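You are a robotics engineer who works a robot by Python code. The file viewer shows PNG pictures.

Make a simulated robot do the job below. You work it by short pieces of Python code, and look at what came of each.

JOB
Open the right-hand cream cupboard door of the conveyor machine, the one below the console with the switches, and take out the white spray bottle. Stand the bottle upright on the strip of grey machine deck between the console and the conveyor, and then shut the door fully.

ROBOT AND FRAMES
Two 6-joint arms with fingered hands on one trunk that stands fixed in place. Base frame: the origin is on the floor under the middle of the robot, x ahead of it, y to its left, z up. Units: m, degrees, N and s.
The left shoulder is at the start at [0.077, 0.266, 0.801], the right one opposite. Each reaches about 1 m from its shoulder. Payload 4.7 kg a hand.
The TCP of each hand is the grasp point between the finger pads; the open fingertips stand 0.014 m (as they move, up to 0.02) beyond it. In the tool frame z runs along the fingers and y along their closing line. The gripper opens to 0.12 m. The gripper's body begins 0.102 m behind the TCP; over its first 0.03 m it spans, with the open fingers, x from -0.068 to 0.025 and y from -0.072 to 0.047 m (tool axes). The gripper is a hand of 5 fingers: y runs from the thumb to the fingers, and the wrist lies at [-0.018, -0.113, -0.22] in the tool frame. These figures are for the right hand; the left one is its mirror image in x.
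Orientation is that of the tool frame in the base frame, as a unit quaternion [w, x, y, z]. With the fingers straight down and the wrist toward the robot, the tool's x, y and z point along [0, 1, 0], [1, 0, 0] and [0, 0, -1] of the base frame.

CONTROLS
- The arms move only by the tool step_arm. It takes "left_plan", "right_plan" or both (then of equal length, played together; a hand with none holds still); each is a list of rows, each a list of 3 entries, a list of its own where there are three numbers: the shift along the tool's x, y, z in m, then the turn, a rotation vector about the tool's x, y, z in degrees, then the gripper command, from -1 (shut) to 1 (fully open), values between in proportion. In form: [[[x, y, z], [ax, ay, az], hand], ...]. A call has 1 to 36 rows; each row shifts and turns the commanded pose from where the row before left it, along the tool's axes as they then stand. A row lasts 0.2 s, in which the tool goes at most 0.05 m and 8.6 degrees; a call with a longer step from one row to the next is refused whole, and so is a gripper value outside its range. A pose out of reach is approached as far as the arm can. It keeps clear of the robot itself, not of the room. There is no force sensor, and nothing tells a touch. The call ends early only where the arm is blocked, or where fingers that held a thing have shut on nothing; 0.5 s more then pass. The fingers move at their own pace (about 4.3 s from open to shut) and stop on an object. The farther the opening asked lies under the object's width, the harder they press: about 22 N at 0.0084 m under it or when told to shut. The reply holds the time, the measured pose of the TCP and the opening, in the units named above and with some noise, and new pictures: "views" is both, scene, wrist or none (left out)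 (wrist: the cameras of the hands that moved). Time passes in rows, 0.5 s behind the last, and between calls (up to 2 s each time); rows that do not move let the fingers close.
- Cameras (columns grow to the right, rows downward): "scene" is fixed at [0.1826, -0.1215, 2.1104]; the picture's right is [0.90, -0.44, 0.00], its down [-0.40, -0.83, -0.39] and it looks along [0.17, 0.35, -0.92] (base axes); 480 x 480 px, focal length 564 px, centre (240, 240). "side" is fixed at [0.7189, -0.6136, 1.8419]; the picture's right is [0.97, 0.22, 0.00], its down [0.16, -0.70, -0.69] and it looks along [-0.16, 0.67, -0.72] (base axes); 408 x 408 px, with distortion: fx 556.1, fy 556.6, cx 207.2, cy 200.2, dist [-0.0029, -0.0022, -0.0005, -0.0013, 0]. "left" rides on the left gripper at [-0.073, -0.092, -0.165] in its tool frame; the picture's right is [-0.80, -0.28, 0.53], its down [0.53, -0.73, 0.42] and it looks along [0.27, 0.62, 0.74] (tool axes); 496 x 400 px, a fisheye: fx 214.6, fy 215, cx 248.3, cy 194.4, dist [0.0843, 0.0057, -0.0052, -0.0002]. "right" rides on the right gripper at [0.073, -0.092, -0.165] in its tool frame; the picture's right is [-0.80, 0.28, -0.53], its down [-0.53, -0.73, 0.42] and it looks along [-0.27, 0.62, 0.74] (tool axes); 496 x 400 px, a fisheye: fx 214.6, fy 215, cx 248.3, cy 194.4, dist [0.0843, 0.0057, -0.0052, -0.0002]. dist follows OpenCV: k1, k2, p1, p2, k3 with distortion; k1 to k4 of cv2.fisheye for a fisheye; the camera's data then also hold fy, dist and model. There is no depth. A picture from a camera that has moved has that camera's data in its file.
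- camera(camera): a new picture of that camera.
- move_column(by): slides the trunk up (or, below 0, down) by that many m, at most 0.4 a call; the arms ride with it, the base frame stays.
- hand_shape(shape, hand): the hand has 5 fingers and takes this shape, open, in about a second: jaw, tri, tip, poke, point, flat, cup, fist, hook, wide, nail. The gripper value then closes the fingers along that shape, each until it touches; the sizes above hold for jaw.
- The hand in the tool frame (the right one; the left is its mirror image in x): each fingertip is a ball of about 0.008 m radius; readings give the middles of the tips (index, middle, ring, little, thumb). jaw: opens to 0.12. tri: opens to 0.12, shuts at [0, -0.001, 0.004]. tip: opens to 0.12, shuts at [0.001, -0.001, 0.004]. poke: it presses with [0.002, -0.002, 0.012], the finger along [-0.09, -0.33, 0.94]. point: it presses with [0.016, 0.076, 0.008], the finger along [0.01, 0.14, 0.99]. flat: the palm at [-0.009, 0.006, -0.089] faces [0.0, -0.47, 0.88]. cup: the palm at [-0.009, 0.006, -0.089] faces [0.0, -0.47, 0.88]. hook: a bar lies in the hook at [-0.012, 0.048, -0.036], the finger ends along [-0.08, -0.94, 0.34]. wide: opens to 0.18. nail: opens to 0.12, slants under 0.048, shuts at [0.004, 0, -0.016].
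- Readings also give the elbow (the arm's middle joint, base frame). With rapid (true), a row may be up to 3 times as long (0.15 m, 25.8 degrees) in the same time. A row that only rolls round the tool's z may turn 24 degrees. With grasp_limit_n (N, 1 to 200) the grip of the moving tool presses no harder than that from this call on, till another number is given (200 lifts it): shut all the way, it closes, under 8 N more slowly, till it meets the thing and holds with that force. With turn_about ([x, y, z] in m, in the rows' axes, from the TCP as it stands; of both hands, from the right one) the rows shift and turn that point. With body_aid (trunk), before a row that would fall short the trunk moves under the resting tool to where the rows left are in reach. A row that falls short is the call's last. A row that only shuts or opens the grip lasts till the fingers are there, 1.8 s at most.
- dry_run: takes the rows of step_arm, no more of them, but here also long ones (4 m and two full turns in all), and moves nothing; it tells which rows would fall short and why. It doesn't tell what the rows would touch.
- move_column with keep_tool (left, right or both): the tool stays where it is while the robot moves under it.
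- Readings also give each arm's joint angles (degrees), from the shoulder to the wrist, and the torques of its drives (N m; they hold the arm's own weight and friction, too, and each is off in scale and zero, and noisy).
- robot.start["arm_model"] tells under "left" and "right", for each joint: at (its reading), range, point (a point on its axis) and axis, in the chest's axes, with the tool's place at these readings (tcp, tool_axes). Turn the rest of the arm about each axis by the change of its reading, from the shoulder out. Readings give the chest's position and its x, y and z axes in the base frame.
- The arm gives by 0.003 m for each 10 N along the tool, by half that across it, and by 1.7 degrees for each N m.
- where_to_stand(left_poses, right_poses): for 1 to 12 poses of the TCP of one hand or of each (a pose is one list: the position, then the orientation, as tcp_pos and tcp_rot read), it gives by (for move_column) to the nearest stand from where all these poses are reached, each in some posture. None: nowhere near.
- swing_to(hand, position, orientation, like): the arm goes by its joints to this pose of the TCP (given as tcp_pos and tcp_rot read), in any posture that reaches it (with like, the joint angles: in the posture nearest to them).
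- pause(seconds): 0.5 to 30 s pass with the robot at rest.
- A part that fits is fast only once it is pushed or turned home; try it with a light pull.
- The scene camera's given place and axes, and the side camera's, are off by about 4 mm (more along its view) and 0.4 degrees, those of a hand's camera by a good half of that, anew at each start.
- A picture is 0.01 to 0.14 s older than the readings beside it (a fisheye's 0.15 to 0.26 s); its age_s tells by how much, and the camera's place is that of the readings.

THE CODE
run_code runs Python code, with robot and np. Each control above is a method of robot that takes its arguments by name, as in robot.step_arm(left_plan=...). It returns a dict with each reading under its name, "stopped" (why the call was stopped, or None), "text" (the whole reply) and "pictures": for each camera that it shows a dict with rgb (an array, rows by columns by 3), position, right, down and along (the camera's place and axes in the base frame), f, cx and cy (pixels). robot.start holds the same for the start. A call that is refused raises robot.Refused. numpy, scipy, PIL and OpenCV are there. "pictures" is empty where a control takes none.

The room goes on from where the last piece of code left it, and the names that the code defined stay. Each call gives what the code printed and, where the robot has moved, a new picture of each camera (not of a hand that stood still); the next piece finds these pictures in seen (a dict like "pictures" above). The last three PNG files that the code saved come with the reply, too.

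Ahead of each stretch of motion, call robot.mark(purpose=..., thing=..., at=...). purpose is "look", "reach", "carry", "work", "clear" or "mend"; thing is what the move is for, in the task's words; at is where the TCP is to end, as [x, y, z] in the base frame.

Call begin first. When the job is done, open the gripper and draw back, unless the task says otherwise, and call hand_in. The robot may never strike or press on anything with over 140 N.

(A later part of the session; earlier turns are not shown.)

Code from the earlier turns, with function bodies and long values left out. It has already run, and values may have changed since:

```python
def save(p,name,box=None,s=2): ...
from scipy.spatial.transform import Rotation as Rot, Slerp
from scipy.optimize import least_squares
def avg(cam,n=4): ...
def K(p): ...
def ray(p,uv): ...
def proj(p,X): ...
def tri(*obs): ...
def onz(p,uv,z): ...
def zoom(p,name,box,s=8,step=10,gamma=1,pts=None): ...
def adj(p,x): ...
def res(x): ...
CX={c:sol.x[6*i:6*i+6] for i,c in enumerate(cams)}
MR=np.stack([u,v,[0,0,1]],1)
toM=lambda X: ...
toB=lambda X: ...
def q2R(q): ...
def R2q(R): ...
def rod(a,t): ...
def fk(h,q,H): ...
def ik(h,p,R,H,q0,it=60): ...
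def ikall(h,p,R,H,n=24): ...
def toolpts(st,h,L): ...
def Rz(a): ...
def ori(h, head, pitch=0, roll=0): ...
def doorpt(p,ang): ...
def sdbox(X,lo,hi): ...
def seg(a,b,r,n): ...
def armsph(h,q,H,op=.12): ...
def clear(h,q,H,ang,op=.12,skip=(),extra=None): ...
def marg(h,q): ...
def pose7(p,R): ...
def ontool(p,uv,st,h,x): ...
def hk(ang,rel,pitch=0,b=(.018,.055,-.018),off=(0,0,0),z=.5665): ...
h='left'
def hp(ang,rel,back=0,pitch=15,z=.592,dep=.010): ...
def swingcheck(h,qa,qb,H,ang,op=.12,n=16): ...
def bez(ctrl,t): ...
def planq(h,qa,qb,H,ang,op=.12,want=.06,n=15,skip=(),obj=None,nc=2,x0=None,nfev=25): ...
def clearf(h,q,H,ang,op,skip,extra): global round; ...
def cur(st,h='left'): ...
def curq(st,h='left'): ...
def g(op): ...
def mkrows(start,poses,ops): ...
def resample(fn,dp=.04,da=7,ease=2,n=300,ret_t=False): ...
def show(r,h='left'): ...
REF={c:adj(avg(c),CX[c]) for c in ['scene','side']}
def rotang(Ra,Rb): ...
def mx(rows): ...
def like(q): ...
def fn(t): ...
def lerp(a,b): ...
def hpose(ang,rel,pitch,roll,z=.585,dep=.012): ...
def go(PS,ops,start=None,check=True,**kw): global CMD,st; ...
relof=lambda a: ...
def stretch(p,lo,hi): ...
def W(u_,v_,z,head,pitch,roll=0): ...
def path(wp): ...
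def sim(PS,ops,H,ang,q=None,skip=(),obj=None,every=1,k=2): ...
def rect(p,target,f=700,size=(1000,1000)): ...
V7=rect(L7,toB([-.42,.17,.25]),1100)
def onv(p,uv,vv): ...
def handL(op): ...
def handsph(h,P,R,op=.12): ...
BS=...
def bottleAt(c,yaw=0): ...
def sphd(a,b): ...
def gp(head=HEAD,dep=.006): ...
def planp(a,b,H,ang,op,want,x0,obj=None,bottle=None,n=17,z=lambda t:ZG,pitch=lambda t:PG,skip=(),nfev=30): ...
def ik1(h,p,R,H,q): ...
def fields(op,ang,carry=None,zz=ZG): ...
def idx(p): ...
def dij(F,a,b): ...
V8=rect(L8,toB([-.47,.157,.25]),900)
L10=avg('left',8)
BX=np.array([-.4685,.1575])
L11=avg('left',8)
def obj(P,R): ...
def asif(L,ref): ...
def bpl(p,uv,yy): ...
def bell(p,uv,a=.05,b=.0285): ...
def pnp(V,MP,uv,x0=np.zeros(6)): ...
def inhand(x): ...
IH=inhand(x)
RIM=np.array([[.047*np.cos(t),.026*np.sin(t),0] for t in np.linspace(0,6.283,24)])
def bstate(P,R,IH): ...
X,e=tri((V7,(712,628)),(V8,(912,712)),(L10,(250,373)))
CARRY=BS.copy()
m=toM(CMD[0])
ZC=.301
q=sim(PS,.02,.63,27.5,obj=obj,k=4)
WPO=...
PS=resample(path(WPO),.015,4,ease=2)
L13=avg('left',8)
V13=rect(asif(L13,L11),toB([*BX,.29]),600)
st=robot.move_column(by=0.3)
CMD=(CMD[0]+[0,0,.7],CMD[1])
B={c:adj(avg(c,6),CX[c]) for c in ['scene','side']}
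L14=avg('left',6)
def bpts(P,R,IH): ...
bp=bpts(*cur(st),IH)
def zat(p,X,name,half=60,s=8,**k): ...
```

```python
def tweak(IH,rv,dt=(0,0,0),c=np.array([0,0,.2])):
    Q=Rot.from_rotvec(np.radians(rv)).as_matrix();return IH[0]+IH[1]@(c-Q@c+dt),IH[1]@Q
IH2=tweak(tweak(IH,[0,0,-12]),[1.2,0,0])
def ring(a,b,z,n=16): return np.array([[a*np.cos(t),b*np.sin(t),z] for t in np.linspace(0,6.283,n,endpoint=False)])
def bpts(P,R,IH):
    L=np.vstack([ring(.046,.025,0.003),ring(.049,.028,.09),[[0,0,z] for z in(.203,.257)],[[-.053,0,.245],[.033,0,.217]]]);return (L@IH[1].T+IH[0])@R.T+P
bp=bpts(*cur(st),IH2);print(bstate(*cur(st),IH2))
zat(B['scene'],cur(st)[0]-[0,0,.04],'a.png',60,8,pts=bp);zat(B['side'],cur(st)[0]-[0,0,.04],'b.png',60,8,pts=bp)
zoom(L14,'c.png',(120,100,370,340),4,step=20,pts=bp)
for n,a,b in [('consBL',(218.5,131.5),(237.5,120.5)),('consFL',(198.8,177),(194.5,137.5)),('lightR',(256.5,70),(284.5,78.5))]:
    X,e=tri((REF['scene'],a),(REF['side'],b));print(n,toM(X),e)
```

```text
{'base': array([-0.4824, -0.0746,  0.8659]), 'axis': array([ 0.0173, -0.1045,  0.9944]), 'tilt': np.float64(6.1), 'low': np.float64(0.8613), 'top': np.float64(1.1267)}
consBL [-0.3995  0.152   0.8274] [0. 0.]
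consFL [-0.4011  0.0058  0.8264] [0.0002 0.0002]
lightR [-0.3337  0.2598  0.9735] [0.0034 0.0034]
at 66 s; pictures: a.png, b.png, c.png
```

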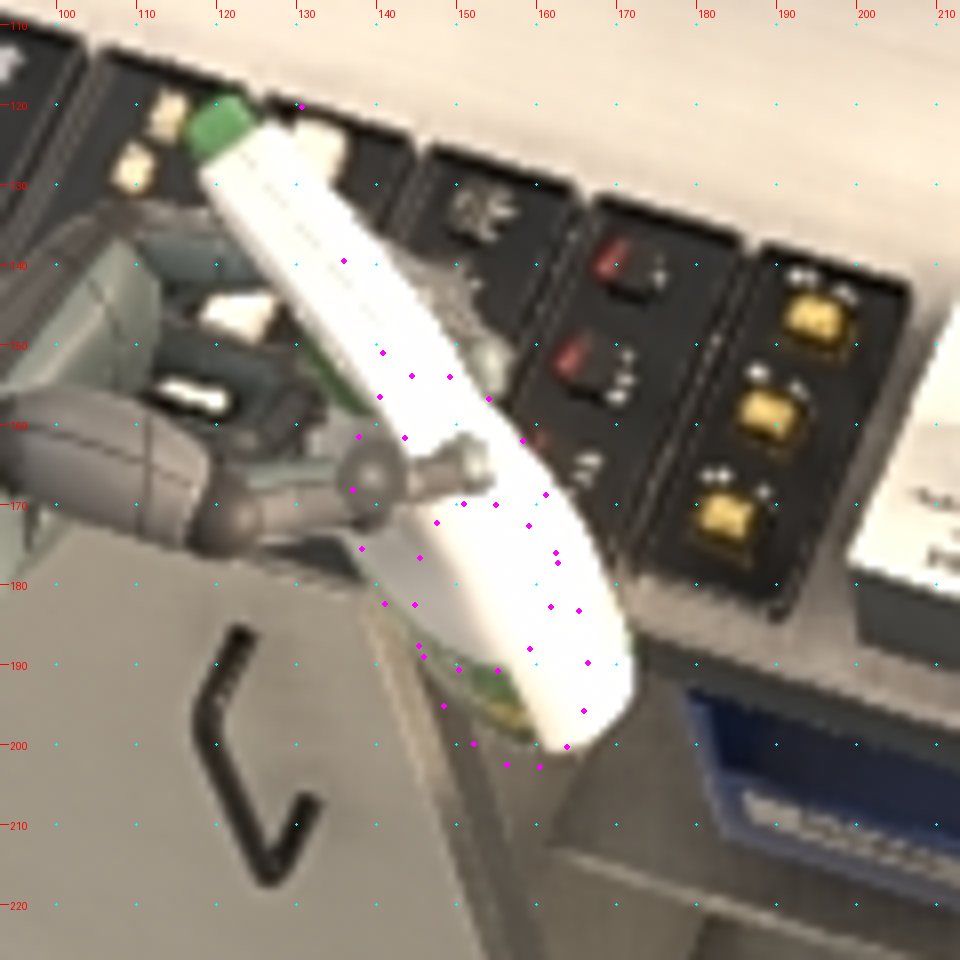

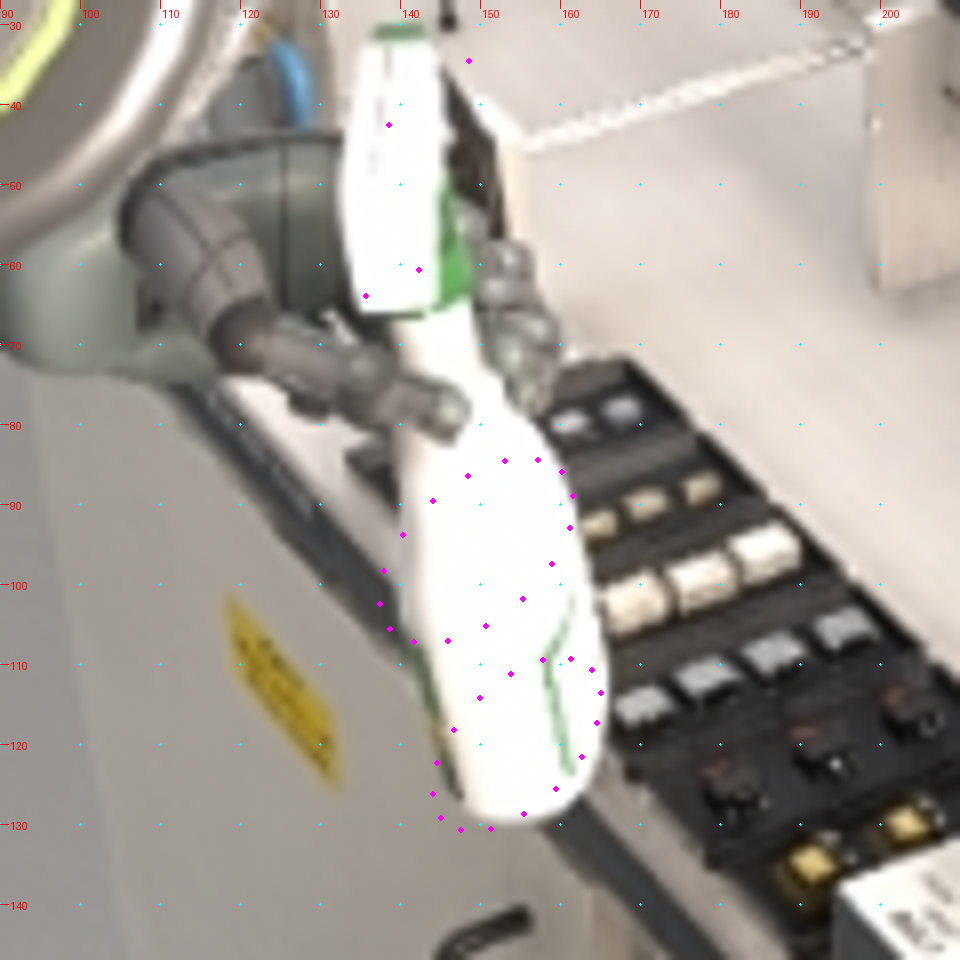

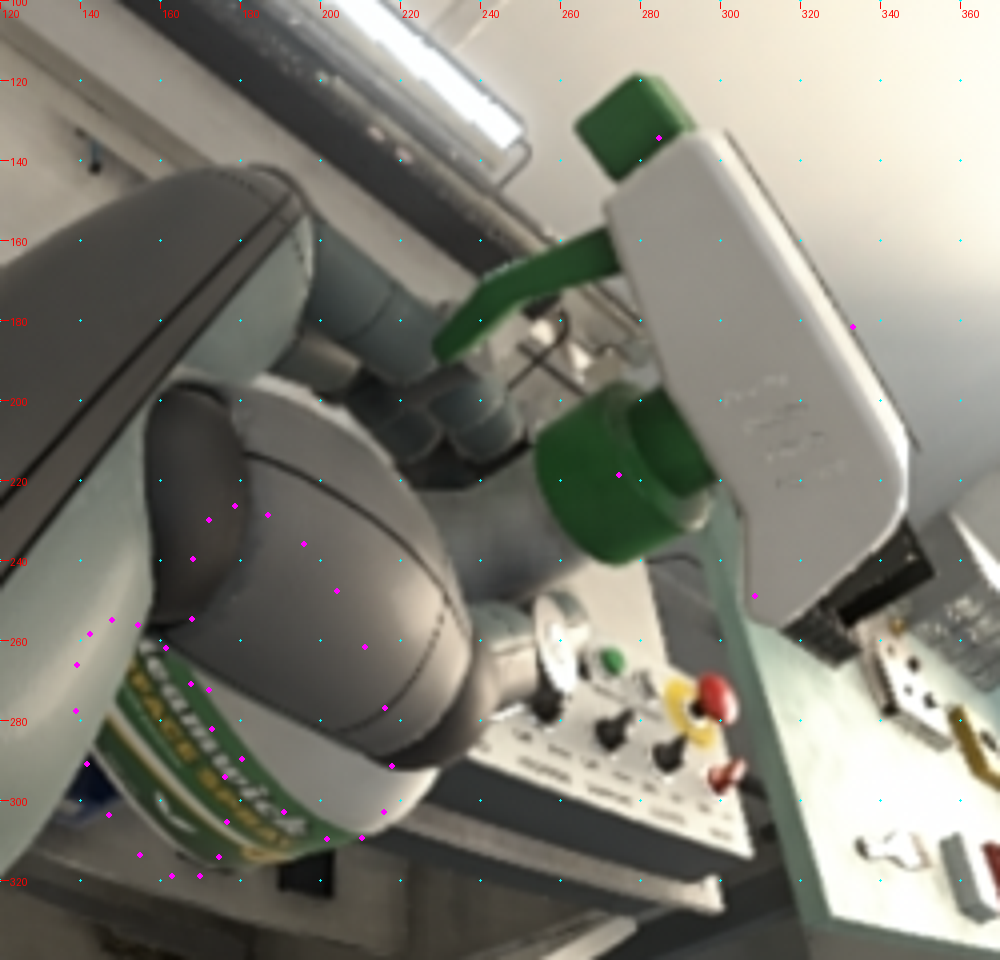

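```python
IH2=tweak(tweak(IH,[0,0,11]),[1.6,0,0])
bp=bpts(*cur(st),IH2);print(bstate(*cur(st),IH2))
zat(B['scene'],cur(st)[0]-[0,0,.04],'a.png',60,8,pts=bp);zat(B['side'],cur(st)[0]-[0,0,.04],'b.png',60,8,pts=bp)
zoom(L14,'c.png',(120,100,370,340),4,step=20,pts=bp)
s=least_squares(lambda x:(ori(h,0,x[0],x[1])@IH2[1])[:2,2],[10,0]);print('pitch, roll',s.x);Q=MR.T@ori(h,0,*s.x)@IH2[1];print('yaw at head 0',np.degrees(np.arctan2(Q[1,0],Q[0,0])),MR.T@ori(h,0,*s.x)@IH2[0])
```

```text
{'base': array([-0.4829, -0.0723,  0.8662]), 'axis': array([ 0.0199, -0.116 ,  0.993 ]), 'tilt': np.float64(6.8), 'low': np.float64(0.8619), 'top': np.float64(1.1258)}
pitch, roll [11.1622 -6.9381]
yaw at head 0 -1.8318374656753909 [-0.0095 -0.0111 -0.1653]
at 66 s; pictures: a.png, b.png, c.png
```

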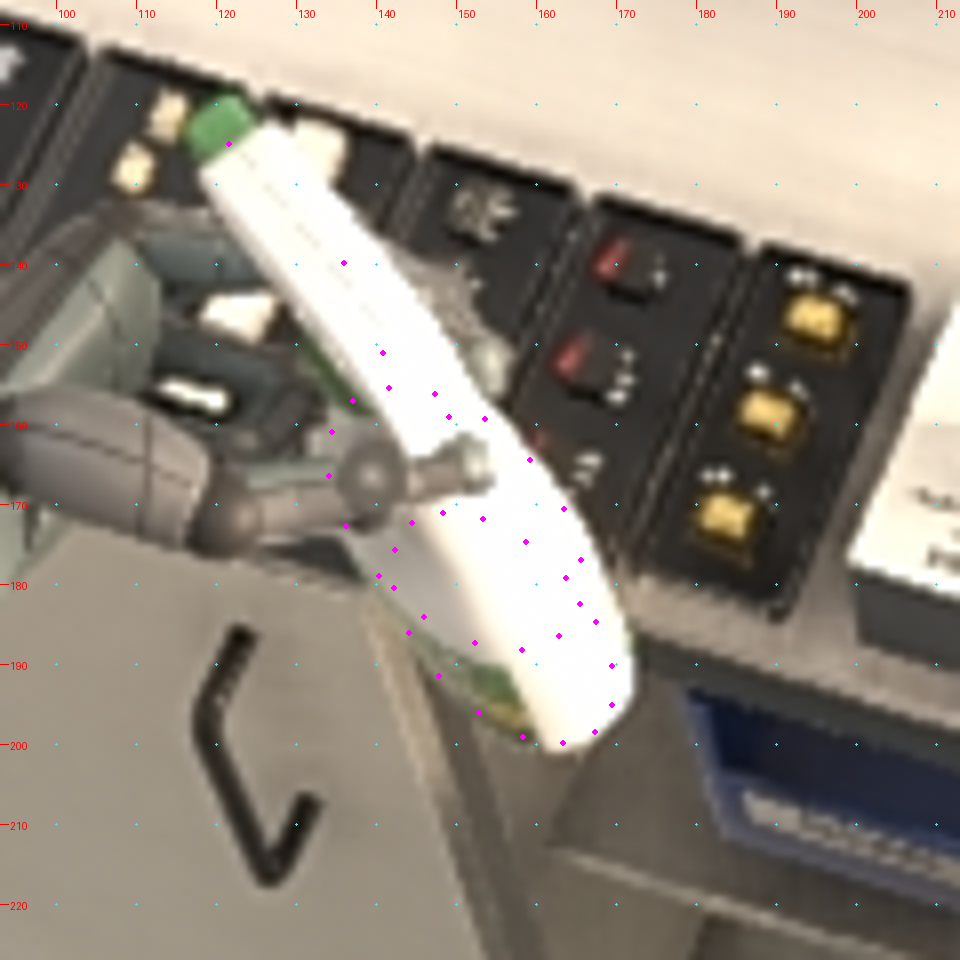

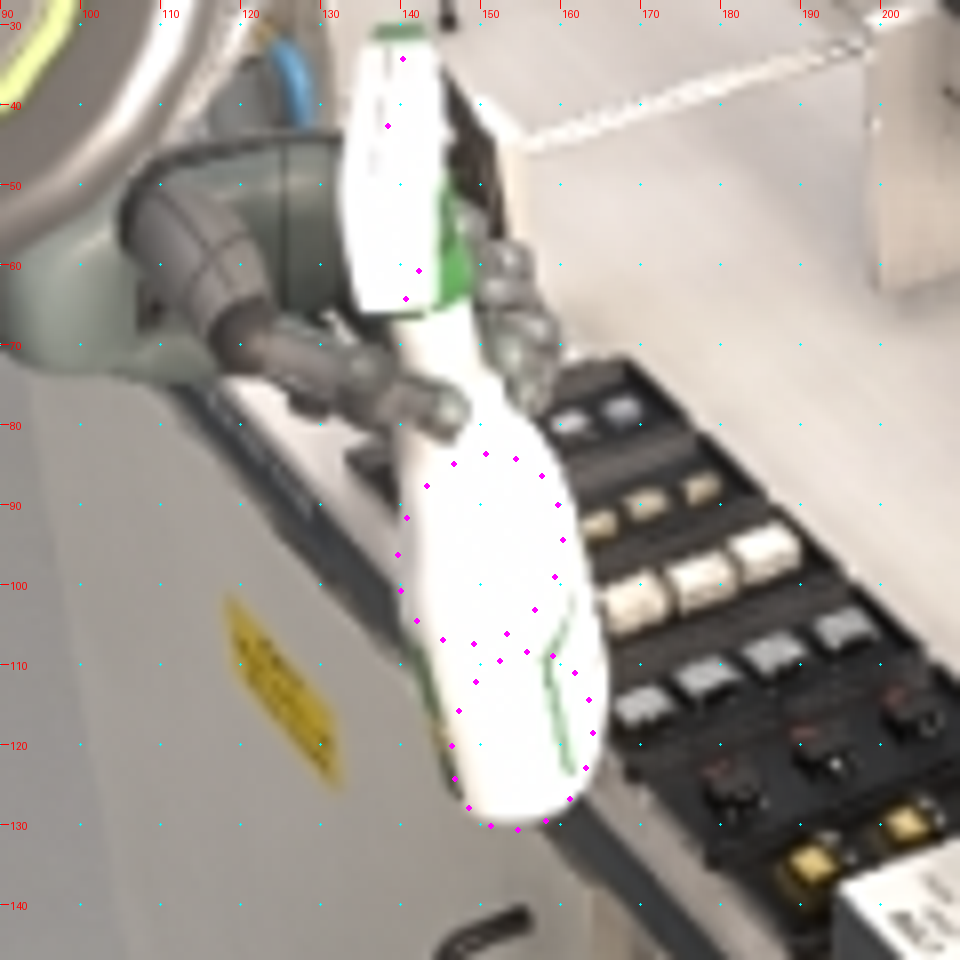

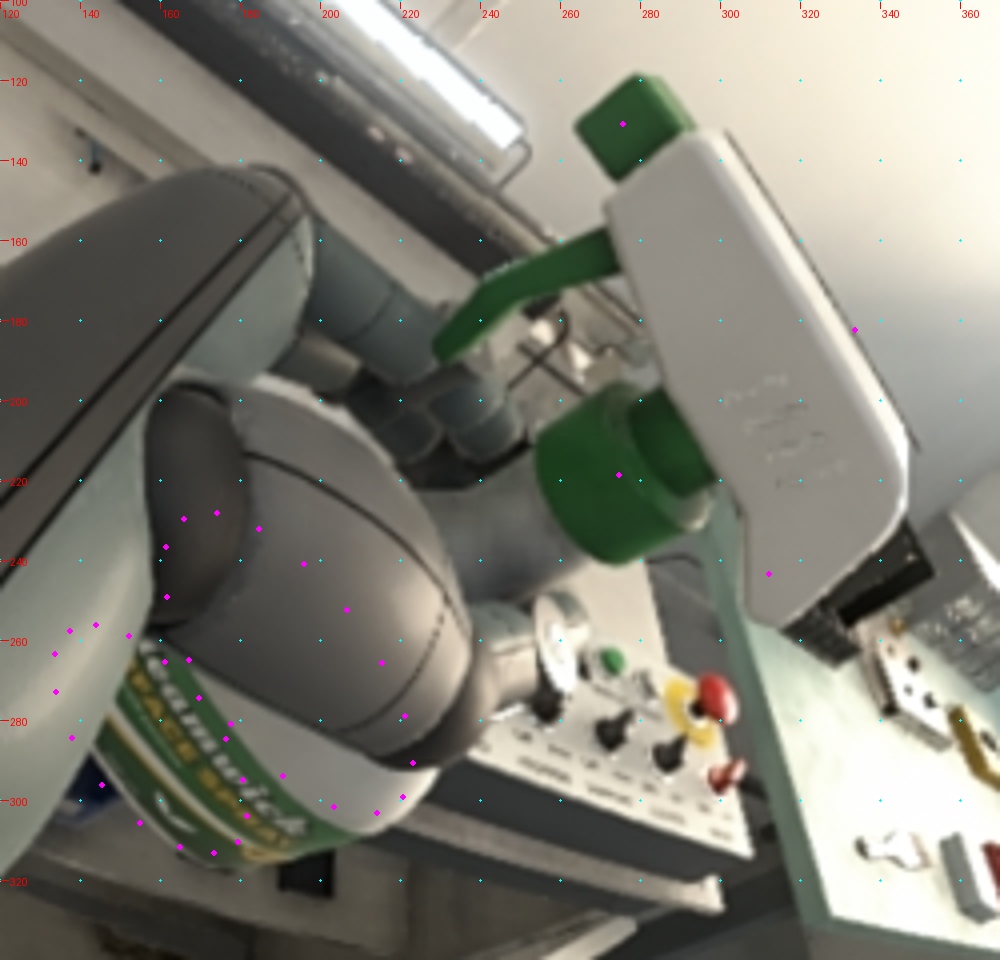

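```python
IH=IH2;CARRY=BS.copy();CARRY[:,:3]=BS[:,:3]@IH[1].T+IH[0]
m=toM(CMD[0]);TP=np.array([-.176,.225,.7672+.1653])
WPC=[[*m,-27.5,10,0],[-.41,-.02,1.058,-21,10.3,-2],[-.30,.10,1.062,-9,10.7,-4.5],[-.205,.198,1.045,1,11,-6.3],[TP[0]-.002,TP[1]-.001,.995,4,11,-6.6],[TP[0],TP[1],TP[2]+.012,4,11,-6.6]]
PS=resample(path(WPC),.022,4,ease=3)
q=sim(PS,.02,1.33,27.5,obj=obj,k=2,every=2)
q=curq(st);cl=[]
for p,R in PS:
    q,e=ik(h,p,R,1.33,q);cl.append(clear(h,q,1.33,27.5,.02,skip=[('obj','top')],extra=obj(p,R))[0])
print(min(cl));assert min(cl)[0]>.018
robot.mark(purpose='carry',thing='white spray bottle',at=[float(x) for x in toB(TP)])
go(PS,0)
B={c:adj(avg(c,6),CX[c]) for c in ['scene','side']};L15=avg('left',6);R15=avg('right',6);st15=st
bp=bpts(*cur(st),IH);print(bstate(*cur(st),IH))
zat(B['scene'],cur(st)[0]-[0,0,.04],'a.png',60,8,pts=bp,gamma=2);zat(B['side'],cur(st)[0]-[0,0,.04],'b.png',60,8,pts=bp,gamma=2);zoom(L15,'c.png',(120,100,370,340),4,step=20,pts=bp)
```

```text
0 [-0.465 -0.084  1.033] 0.02 [-61.   63.4 127.3  93.6  39.7  45. ] 0.0 [(0.091, ('obj', 'trays')), (0.094, ('obj', 'console'))]
2 [-0.449 -0.065  1.043] 0.02 [-58.4  65.4 129.6 103.6  41.   37.5] 0.0 [(0.082, ('obj', 'console')), (0.092, ('obj', 'trays'))]
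4 [-0.423 -0.035  1.056] 0.02 [-52.5  67.  132.3 118.8  43.2  25.7] 0.0 [(0.071, ('obj', 'console')), (0.071, ('obj', 'knobs'))]
6 [-0.395 -0.003  1.059] 0.02 [-44.1  64.7 133.1 133.1  44.5  12.2] 0.0 [(0.049, ('obj', 'knobs')), (0.066, ('obj', 'console'))]
8 [-0.366  0.029  1.061] 0.02 [-35.   60.7 132.6 145.3  47.1  -1.1] 0.0 [(0.04, ('obj', 'knobs')), (0.067, ('obj', 'console'))]
10 [-0.337  0.06   1.062] 0.02 [-25.9  55.8 131.1 154.1  51.  -12.6] 0.0 [(0.04, ('obj', 'knobs')), (0.068, ('obj', 'console'))]
12 [-0.308  0.091  1.062] 0.02 [-17.4  50.6 128.4 159.1  55.2 -21.7] 0.0 [(0.04, ('obj', 'knobs')), (0.068, ('obj', 'console'))]
14 [-0.279  0.122  1.061] 0.02 [ -9.5  45.3 124.6 161.   58.8 -28.6] 0.0 [(0.039, ('obj', 'knobs')), (0.067, ('obj', 'console'))]
16 [-0.25   0.153  1.058] 0.02 [ -2.3  40.2 119.5 160.2  61.2 -33.2] 0.0 [(0.036, ('obj', 'knobs')), (0.064, ('obj', 'console'))]
18 [-0.22   0.183  1.051] 0.02 [  4.1  35.4 113.2 157.5  62.3 -35.8] 0.0 [(0.04, ('obj', 'knobs')), (0.06, ('obj', 'console'))]
20 [-0.193  0.209  1.034] 0.02 [  9.3  30.8 105.5 152.7  61.2 -35.8] 0.0 [(0.038, ('obj', 'post')), (0.047, ('obj', 'knobs'))]
22 [-0.178  0.224  0.998] 0.02 [ 11.2  26.9  97.8 147.   56.9 -32.6] 0.0 [(0.032, ('obj', 'post')), (0.041, ('obj', 'console'))]
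24 [-0.176  0.225  0.96 ] 0.02 [ 10.7  24.7  92.6 142.5  52.2 -28.6] 0.0 [(0.028, ('obj', 'top')), (0.033, ('obj', 'console'))]
26 [-0.176  0.225  0.944] 0.02 [ 10.5  23.9  90.3 140.4  50.3 -26.7] 0.0 [(0.012, ('obj', 'top')), (0.033, ('obj', 'console'))]
(0.032, ('obj', 'post'))
(27, np.float64(0.021259435394407205), np.float64(1.6692777035322817))
stopped None t 72.9
_tcp_pos [0.7175, 0.5627, 0.9427]
_tcp_rot [0.633, -0.073, 0.771, -0.012]
_opening 0.0196
_fingertips [[-0.0089, 0.0114, 0.0032], [0.0113, 0.0194, 0.0036], [0.0298, -0.005, -0.0773], [0.0439, -0.0071, -0.0844], [0.0014, -0.016, 0.0014]]
_joint angles [10.0, 24.0, 0.0, 91.7, 140.7, 51.4, -27.4]
_joint torques [21.95, 13.92, -0.79, 14.54, -2.42, -1.5, 0.11]
chest [0.0065, 0.0037, 1.3303]
err [ 0.0003  0.001  -0.0018] 0.5664091990286151
{'base': array([-0.1867,  0.2144,  0.7775]), 'axis': array([ 0.0092, -0.0009,  1.    ]), 'tilt': np.float64(0.5), 'low': np.float64(0.7771), 'top': np.float64(1.0359)}
at 73 s; pictures: scene, left, side, a.png, b.png, c.png
```

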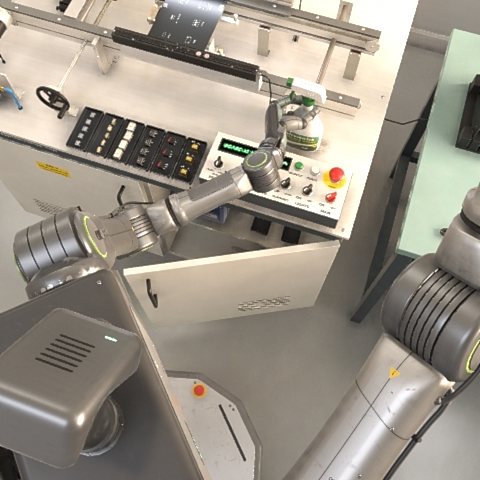

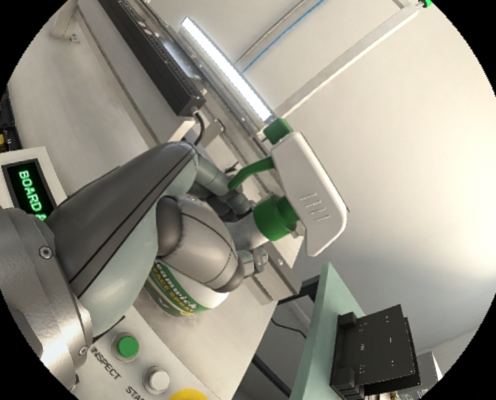

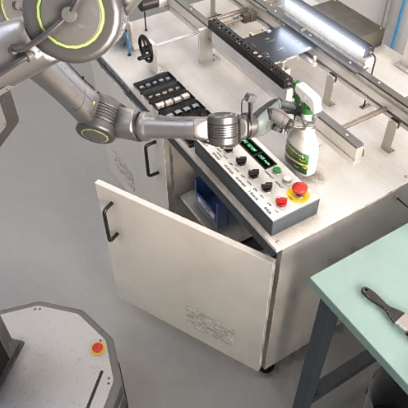

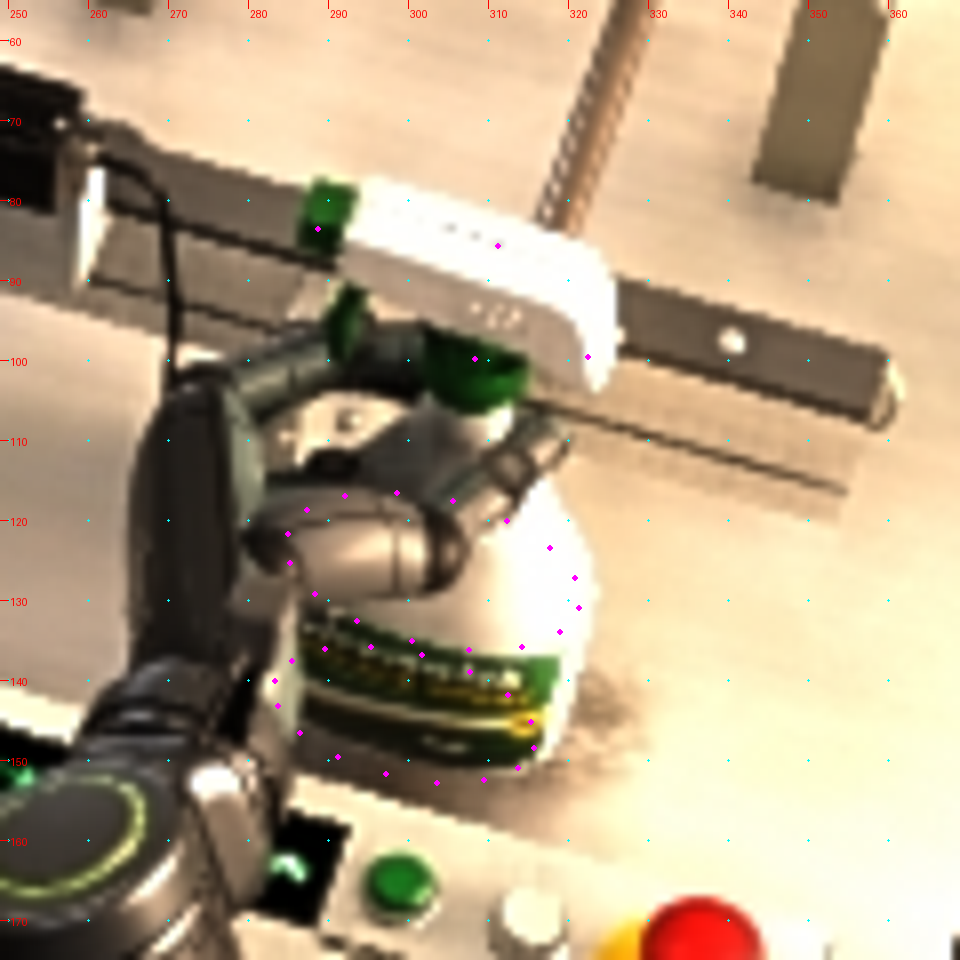

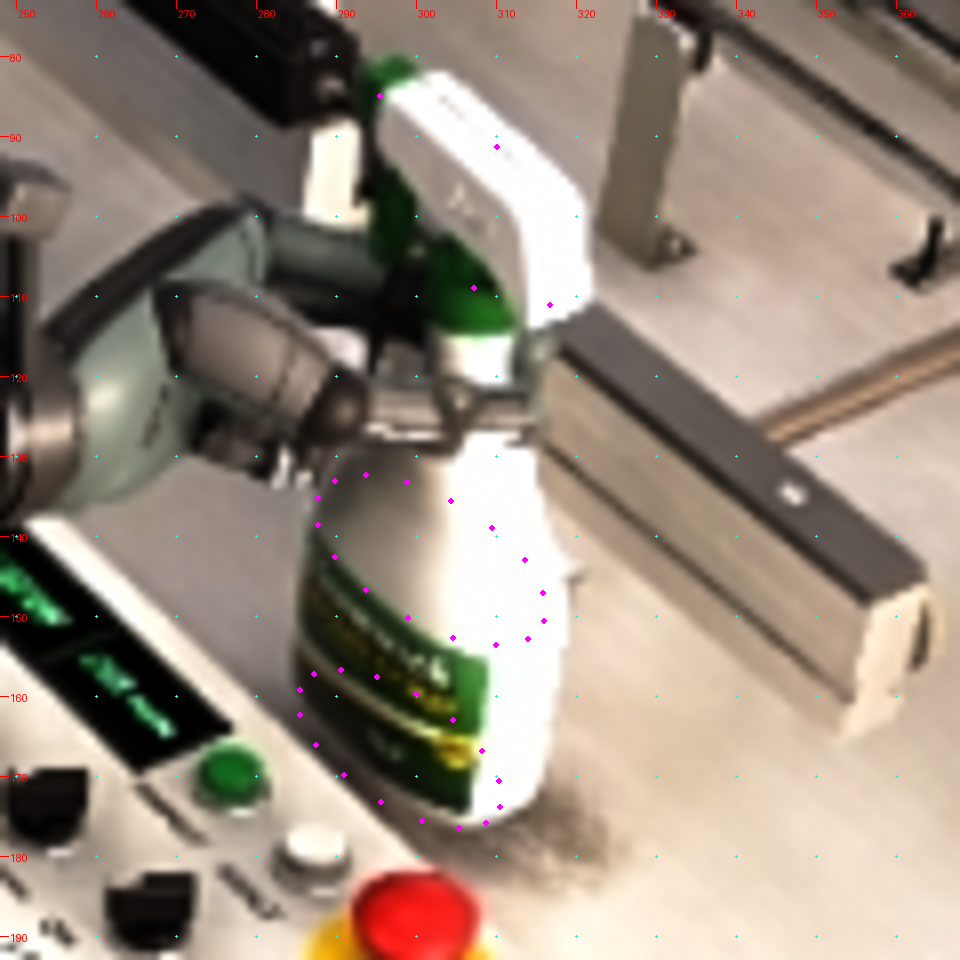

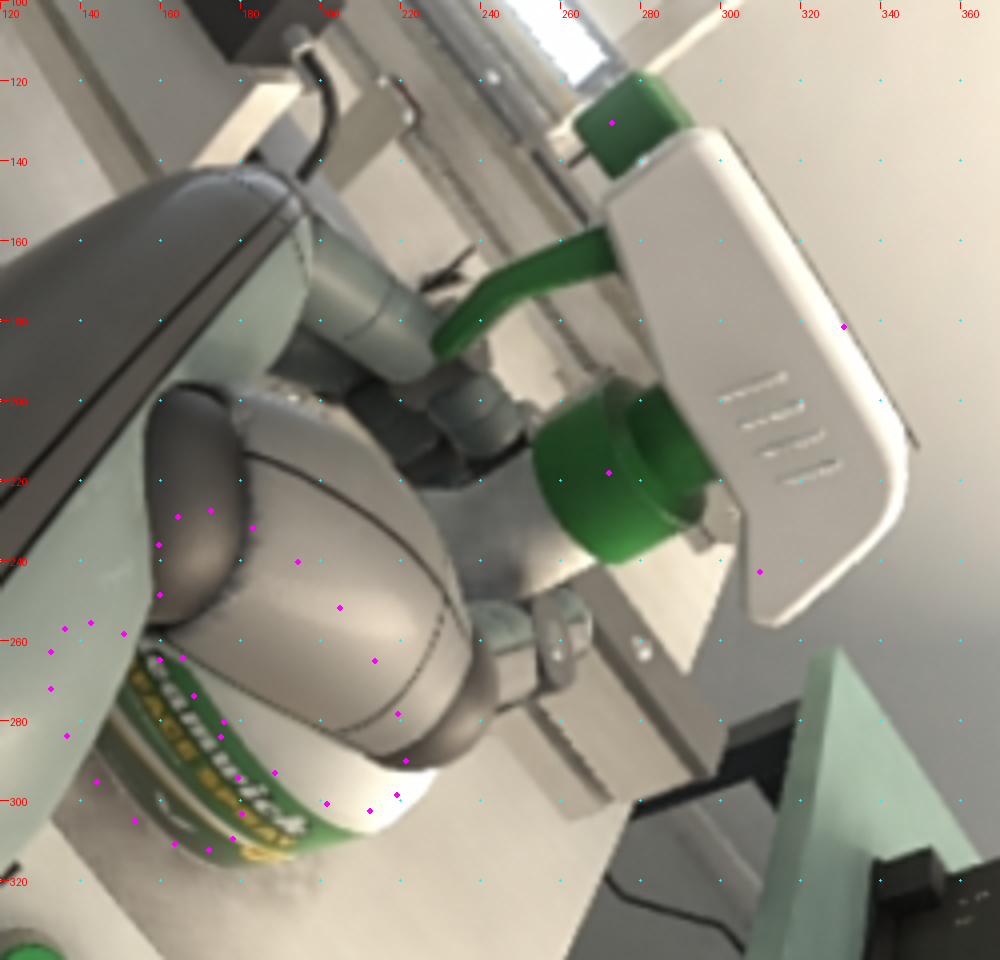

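```python
p,R=CMD
go([(p-[0,0,d],R) for d in(.003,.007,.010,.012,.014)],0)
print(bstate(*cur(st),IH))
L16=avg('left',6);zoom(L16,'c.png',(120,100,370,340),4,step=20)
print(np.mean([robot.camera(camera='left')['left_joint torques'] for i in range(3)],0) if 'left_joint torques' in robot.camera(camera='left') else '')
```

```text
(5, np.float64(0.0040000000000000036), np.float64(0.0))
stopped None t 74.3
_tcp_pos [0.7171, 0.5617, 0.9294]
_tcp_rot [0.633, -0.073, 0.77, -0.012]
_opening 0.0196
_fingertips [[-0.0089, 0.0114, 0.0032], [0.0113, 0.0194, 0.0036], [0.0298, -0.005, -0.0773], [0.0439, -0.0071, -0.0844], [0.0014, -0.016, 0.0014]]
_joint angles [9.9, 23.3, 0.0, 89.7, 138.8, 49.7, -25.5]
_joint torques [21.79, 13.39, -1.51, 14.06, -2.45, -1.51, 0.2]
chest [0.0065, 0.0037, 1.3303]
err [-0.0001  0.     -0.0011] 0.5120926305592949
{'base': array([-0.1861,  0.2135,  0.7642]), 'axis': array([ 0.0083, -0.0018,  1.    ]), 'tilt': np.float64(0.5), 'low': np.float64(0.7638), 'top': np.float64(1.0226)}
at 74 s; pictures: scene, left, side, c.png
```

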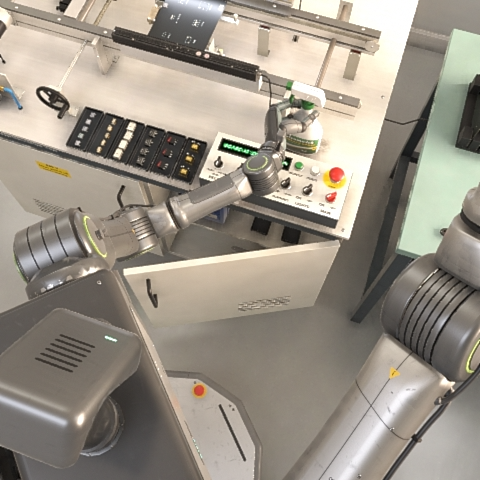

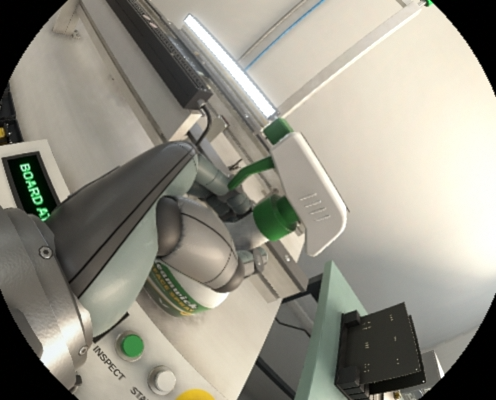

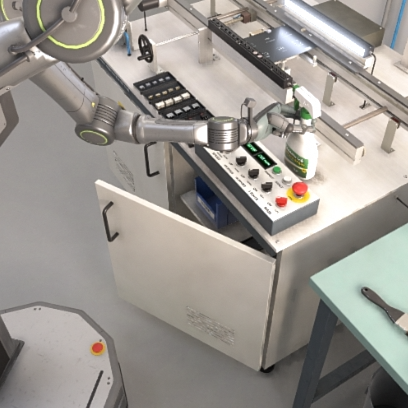

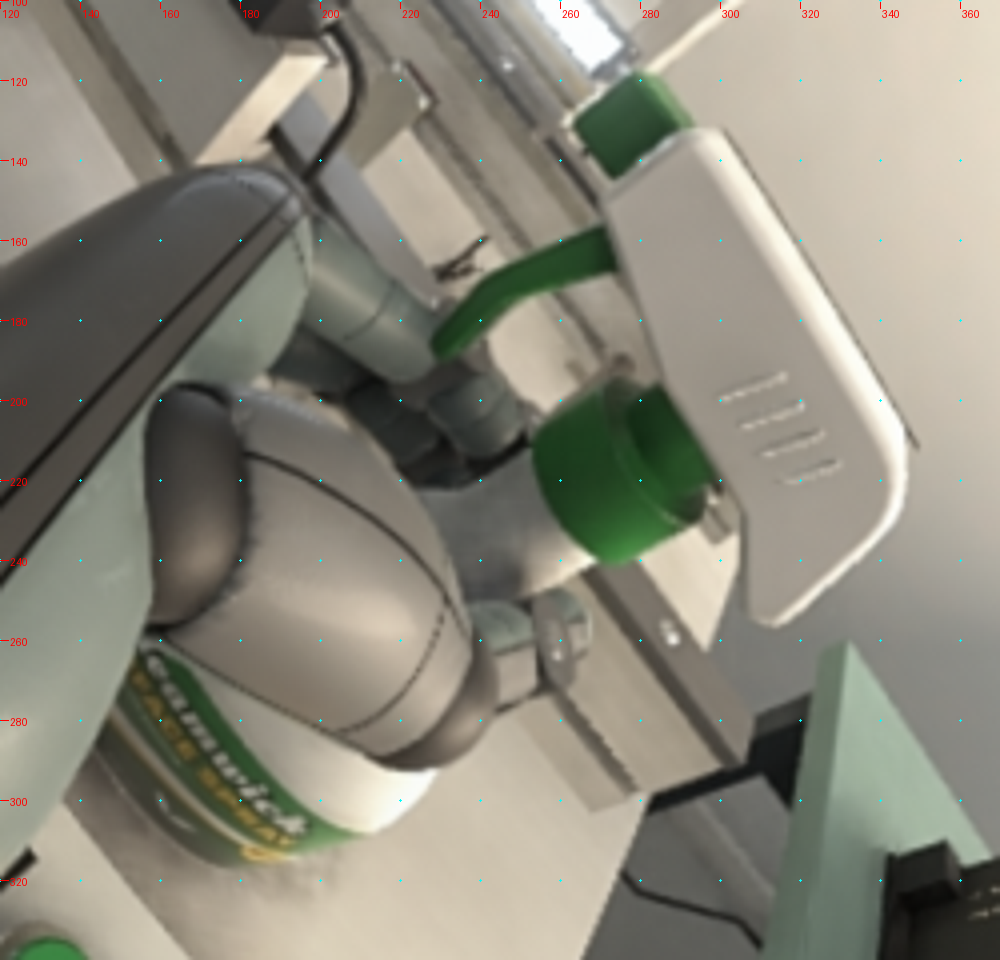

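```python
for i in range(3):
    p,R=CMD
    go([(p-[0,0,d],R) for d in(.002,.0035)],0,check=False)
    tq=st['left_joint torques']
    if tq[4]>-1.85 or tq[3]<12.6: break
print(bstate(*cur(st),IH))
L16=avg('left',6);zoom(L16,'c.png',(120,100,370,340),4,step=20)
```

```text
(2, np.float64(0.0020000000000000018), np.float64(0.0))
stopped None t 75.6
_tcp_pos [0.7176, 0.5618, 0.9259]
_tcp_rot [0.633, -0.073, 0.77, -0.012]
_opening 0.0197
_fingertips [[-0.0089, 0.0114, 0.0032], [0.0113, 0.0194, 0.0036], [0.0298, -0.005, -0.0773], [0.0439, -0.0071, -0.0844], [-0.0003, -0.016, 0.0021]]
_joint angles [9.9, 23.1, 0.0, 89.1, 138.3, 49.2, -25.0]
_joint torques [20.87, 13.54, -0.81, 12.4, -1.8, -1.24, -0.02]
chest [0.0061, 0.0035, 1.3303]
err [ 0.0004  0.0001 -0.0011] 0.5120926305592949
{'base': array([-0.1858,  0.2139,  0.7607]), 'axis': array([ 0.0083, -0.0018,  1.    ]), 'tilt': np.float64(0.5), 'low': np.float64(0.7603), 'top': np.float64(1.0191)}
at 76 s; pictures: scene, left, side, c.png
```

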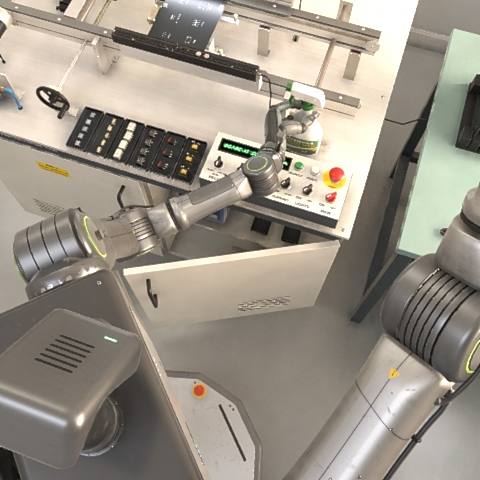

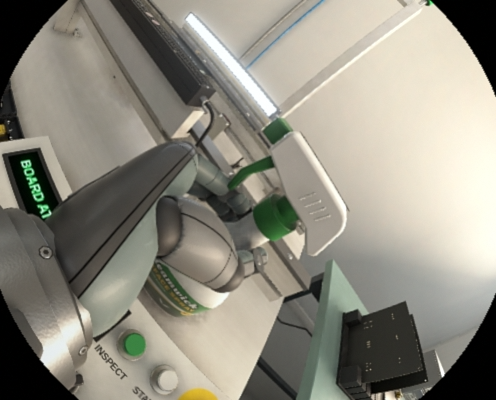

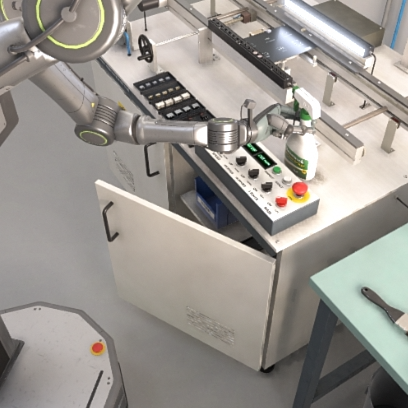

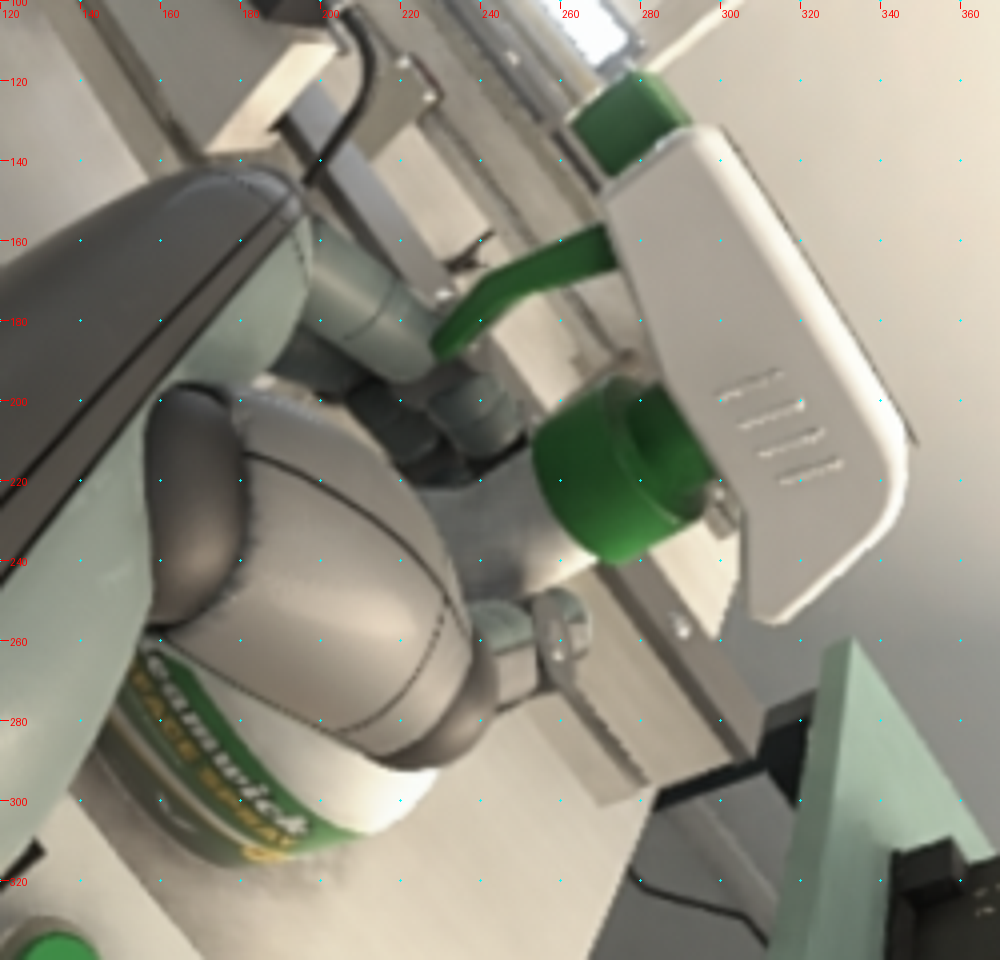

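```python
bs=bstate(*cur(st),IH);BD=obj(*cur(st));m=toM(CMD[0]);print(m)
a=np.radians(49);dv=np.array([np.cos(a),np.sin(a),0])
WPR=[[*m,4,11,-6.6],[*(m-.05*dv),4,11,-6.6],[*(m-.12*dv+[0,0,.02]),5,14,-4]]
PSR=resample(path(WPR),.022,5,ease=(2,1));q=curq(st)
for p,R in [CMD]+PSR:
    q,e=ik(h,p,R,1.33,q);print(toM(p).round(3),clear(h,q,1.33,27.5,.07)[:2],sphd(handsph(h,p,R,.07),BD).min().round(3))
TIPS=np.array([[-.010,.013,.005],[.010,.013,.005],[0,-.014,.003]])
def pushpose(ang,head,r=.37,z=.635,pitch=30,gap=0):
    R=ori(h,head,pitch);n=MR@Rz(ang)@[0,1,0];ext=(TIPS@R.T@n).max()+.008
    return doorpt([-r,-ext-gap,z],ang),R
for r in [.33,.37,.40]:
  for head in [18,25,32]:
    for pitch in [25,40]:
        o=[]
        for ang,hd,gap in [(27.5,head,.03),(27.5,head,0),(0,head,0)]:
            q,e=ik(h,*pushpose(ang,hd,r,pitch=pitch,gap=gap),1.33,[-20,5,70,100,50,10]);o.append((q.round().tolist(),[c for c in clear(h,q,1.33,ang,.01) if c[1] not in[('ha','door'),('ha','shelf')]][0]))
        print(r,head,pitch,*o)
```

```text
[-0.176  0.225  0.927]
[-0.176  0.225  0.927] [(0.019, ('ha', 'post')), (0.023, ('ha', 'knobs'))] 0.005
[-0.18   0.22   0.927] [(0.021, ('ha', 'post')), (0.022, ('ha', 'knobs'))] 0.007
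[-0.188  0.211  0.927] [(0.022, ('ha', 'knobs')), (0.025, ('ha', 'post'))] 0.009
[-0.201  0.196  0.927] [(0.02, ('ha', 'knobs')), (0.032, ('ha', 'post'))] 0.013
[-0.213  0.182  0.927] [(0.019, ('ha', 'knobs')), (0.044, ('ha', 'post'))] 0.018
[-0.226  0.168  0.93 ] [(0.022, ('ha', 'knobs')), (0.05, ('ha', 'console'))] 0.027
[-0.238  0.154  0.935] [(0.029, ('ha', 'knobs')), (0.057, ('ha', 'console'))] 0.04
[-0.249  0.141  0.943] [(0.038, ('ha', 'knobs')), (0.066, ('ha', 'console'))] 0.055
[-0.255  0.134  0.947] [(0.043, ('ha', 'knobs')), (0.071, ('ha', 'console'))] 0.063
0.33 18 25 ([-23.0, -15.0, 74.0, 70.0, 51.0, 17.0], (-0.048, ('el', 'col'))) ([-22.0, -12.0, 75.0, 74.0, 50.0, 15.0], (-0.026, ('el', 'col'))) ([-12.0, 4.0, 70.0, 95.0, 48.0, 9.0], (0.033, ('ha', 'top')))
0.33 18 40 ([-24.0, -17.0, 86.0, 93.0, 49.0, -16.0], (-0.061, ('el', 'col'))) ([-23.0, -13.0, 86.0, 98.0, 49.0, -18.0], (-0.035, ('el', 'col'))) ([-13.0, 5.0, 81.0, 119.0, 52.0, -23.0], (0.025, ('ha', 'top')))
0.33 25 25 ([-20.0, -16.0, 72.0, 74.0, 58.0, 16.0], (-0.054, ('el', 'col'))) ([-19.0, -13.0, 72.0, 78.0, 57.0, 14.0], (-0.033, ('el', 'col'))) ([-9.0, 2.0, 69.0, 97.0, 55.0, 8.0], (0.034, ('ha', 'top')))
0.33 25 40 ([-22.0, -18.0, 84.0, 93.0, 56.0, -13.0], (-0.066, ('el', 'col'))) ([-20.0, -14.0, 84.0, 98.0, 57.0, -16.0], (-0.043, ('el', 'col'))) ([-10.0, 4.0, 80.0, 119.0, 59.0, -20.0], (0.027, ('ha', 'top')))
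0.33 32 25 ([-17.0, -17.0, 69.0, 78.0, 66.0, 16.0], (-0.035, ('el', 'col'))) ([-16.0, -14.0, 70.0, 82.0, 65.0, 14.0], (-0.025, ('el', 'col'))) ([-6.0, 1.0, 66.0, 100.0, 63.0, 9.0], (0.035, ('ha', 'top')))
0.33 32 40 ([-19.0, -18.0, 81.0, 95.0, 64.0, -11.0], (-0.046, ('el', 'col'))) ([-17.0, -15.0, 82.0, 99.0, 64.0, -13.0], (-0.037, ('el', 'col'))) ([-7.0, 3.0, 77.0, 119.0, 66.0, -17.0], (0.028, ('ha', 'top')))
0.37 18 25 ([-27.0, -14.0, 76.0, 68.0, 49.0, 20.0], (-0.047, ('el', 'col'))) ([-26.0, -11.0, 77.0, 73.0, 48.0, 18.0], (-0.024, ('el', 'col'))) ([-15.0, 7.0, 72.0, 96.0, 47.0, 10.0], (0.033, ('ha', 'top')))
0.37 18 40 ([-29.0, -16.0, 88.0, 92.0, 46.0, -14.0], (-0.061, ('el', 'col'))) ([-28.0, -12.0, 89.0, 97.0, 47.0, -17.0], (-0.034, ('el', 'col'))) ([-16.0, 8.0, 83.0, 122.0, 51.0, -22.0], (0.025, ('ha', 'top')))
0.37 25 25 ([-25.0, -16.0, 74.0, 72.0, 56.0, 18.0], (-0.056, ('el', 'col'))) ([-23.0, -13.0, 75.0, 77.0, 55.0, 16.0], (-0.033, ('el', 'col'))) ([-13.0, 5.0, 71.0, 99.0, 54.0, 9.0], (0.034, ('ha', 'top')))
0.37 25 40 ([-27.0, -17.0, 87.0, 93.0, 53.0, -12.0], (-0.069, ('el', 'col'))) ([-25.0, -14.0, 87.0, 98.0, 54.0, -14.0], (-0.042, ('el', 'col'))) ([-13.0, 6.0, 82.0, 121.0, 58.0, -20.0], (0.027, ('ha', 'top')))
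0.37 32 25 ([-22.0, -17.0, 72.0, 77.0, 63.0, 17.0], (-0.061, ('el', 'col'))) ([-21.0, -14.0, 73.0, 81.0, 63.0, 15.0], (-0.04, ('el', 'col'))) ([-10.0, 4.0, 69.0, 102.0, 61.0, 9.0], (0.035, ('ha', 'top')))
0.37 32 40 ([-24.0, -18.0, 85.0, 94.0, 61.0, -10.0], (-0.072, ('el', 'col'))) ([-22.0, -15.0, 85.0, 99.0, 61.0, -12.0], (-0.047, ('el', 'col'))) ([-11.0, 5.0, 80.0, 121.0, 65.0, -17.0], (0.028, ('ha', 'top')))
0.4 18 25 ([-30.0, -14.0, 77.0, 67.0, 48.0, 22.0], (-0.045, ('el', 'col'))) ([-29.0, -10.0, 78.0, 71.0, 47.0, 20.0], (-0.021, ('el', 'col'))) ([-17.0, 9.0, 73.0, 96.0, 46.0, 12.0], (0.033, ('ha', 'top')))
0.4 18 40 ([-32.0, -15.0, 90.0, 91.0, 44.0, -12.0], (-0.059, ('el', 'col'))) ([-31.0, -12.0, 90.0, 97.0, 45.0, -15.0], (-0.032, ('el', 'col'))) ([-18.0, 10.0, 84.0, 123.0, 50.0, -21.0], (0.025, ('ha', 'top')))
0.4 25 25 ([-28.0, -15.0, 76.0, 71.0, 55.0, 20.0], (-0.054, ('el', 'col'))) ([-27.0, -12.0, 77.0, 76.0, 54.0, 18.0], (-0.032, ('el', 'col'))) ([-15.0, 7.0, 72.0, 100.0, 53.0, 10.0], (0.034, ('ha', 'top')))
0.4 25 40 ([-30.0, -17.0, 88.0, 92.0, 51.0, -11.0], (-0.068, ('el', 'col'))) ([-29.0, -13.0, 89.0, 97.0, 52.0, -13.0], (-0.041, ('el', 'col'))) ([-16.0, 9.0, 83.0, 123.0, 57.0, -19.0], (0.027, ('ha', 'top')))
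0.4 32 25 ([-25.0, -17.0, 74.0, 76.0, 62.0, 19.0], (-0.061, ('el', 'col'))) ([-24.0, -13.0, 75.0, 80.0, 61.0, 17.0], (-0.039, ('el', 'col'))) ([-12.0, 6.0, 70.0, 103.0, 60.0, 10.0], (0.035, ('ha', 'top')))
0.4 32 40 ([-27.0, -18.0, 87.0, 94.0, 59.0, -9.0], (-0.073, ('el', 'col'))) ([-26.0, -14.0, 87.0, 99.0, 59.0, -11.0], (-0.047, ('el', 'col'))) ([-13.0, 8.0, 81.0, 123.0, 64.0, -17.0], (0.028, ('ha', 'top')))
at 76 s; pictures: none, as the robot has not moved
```

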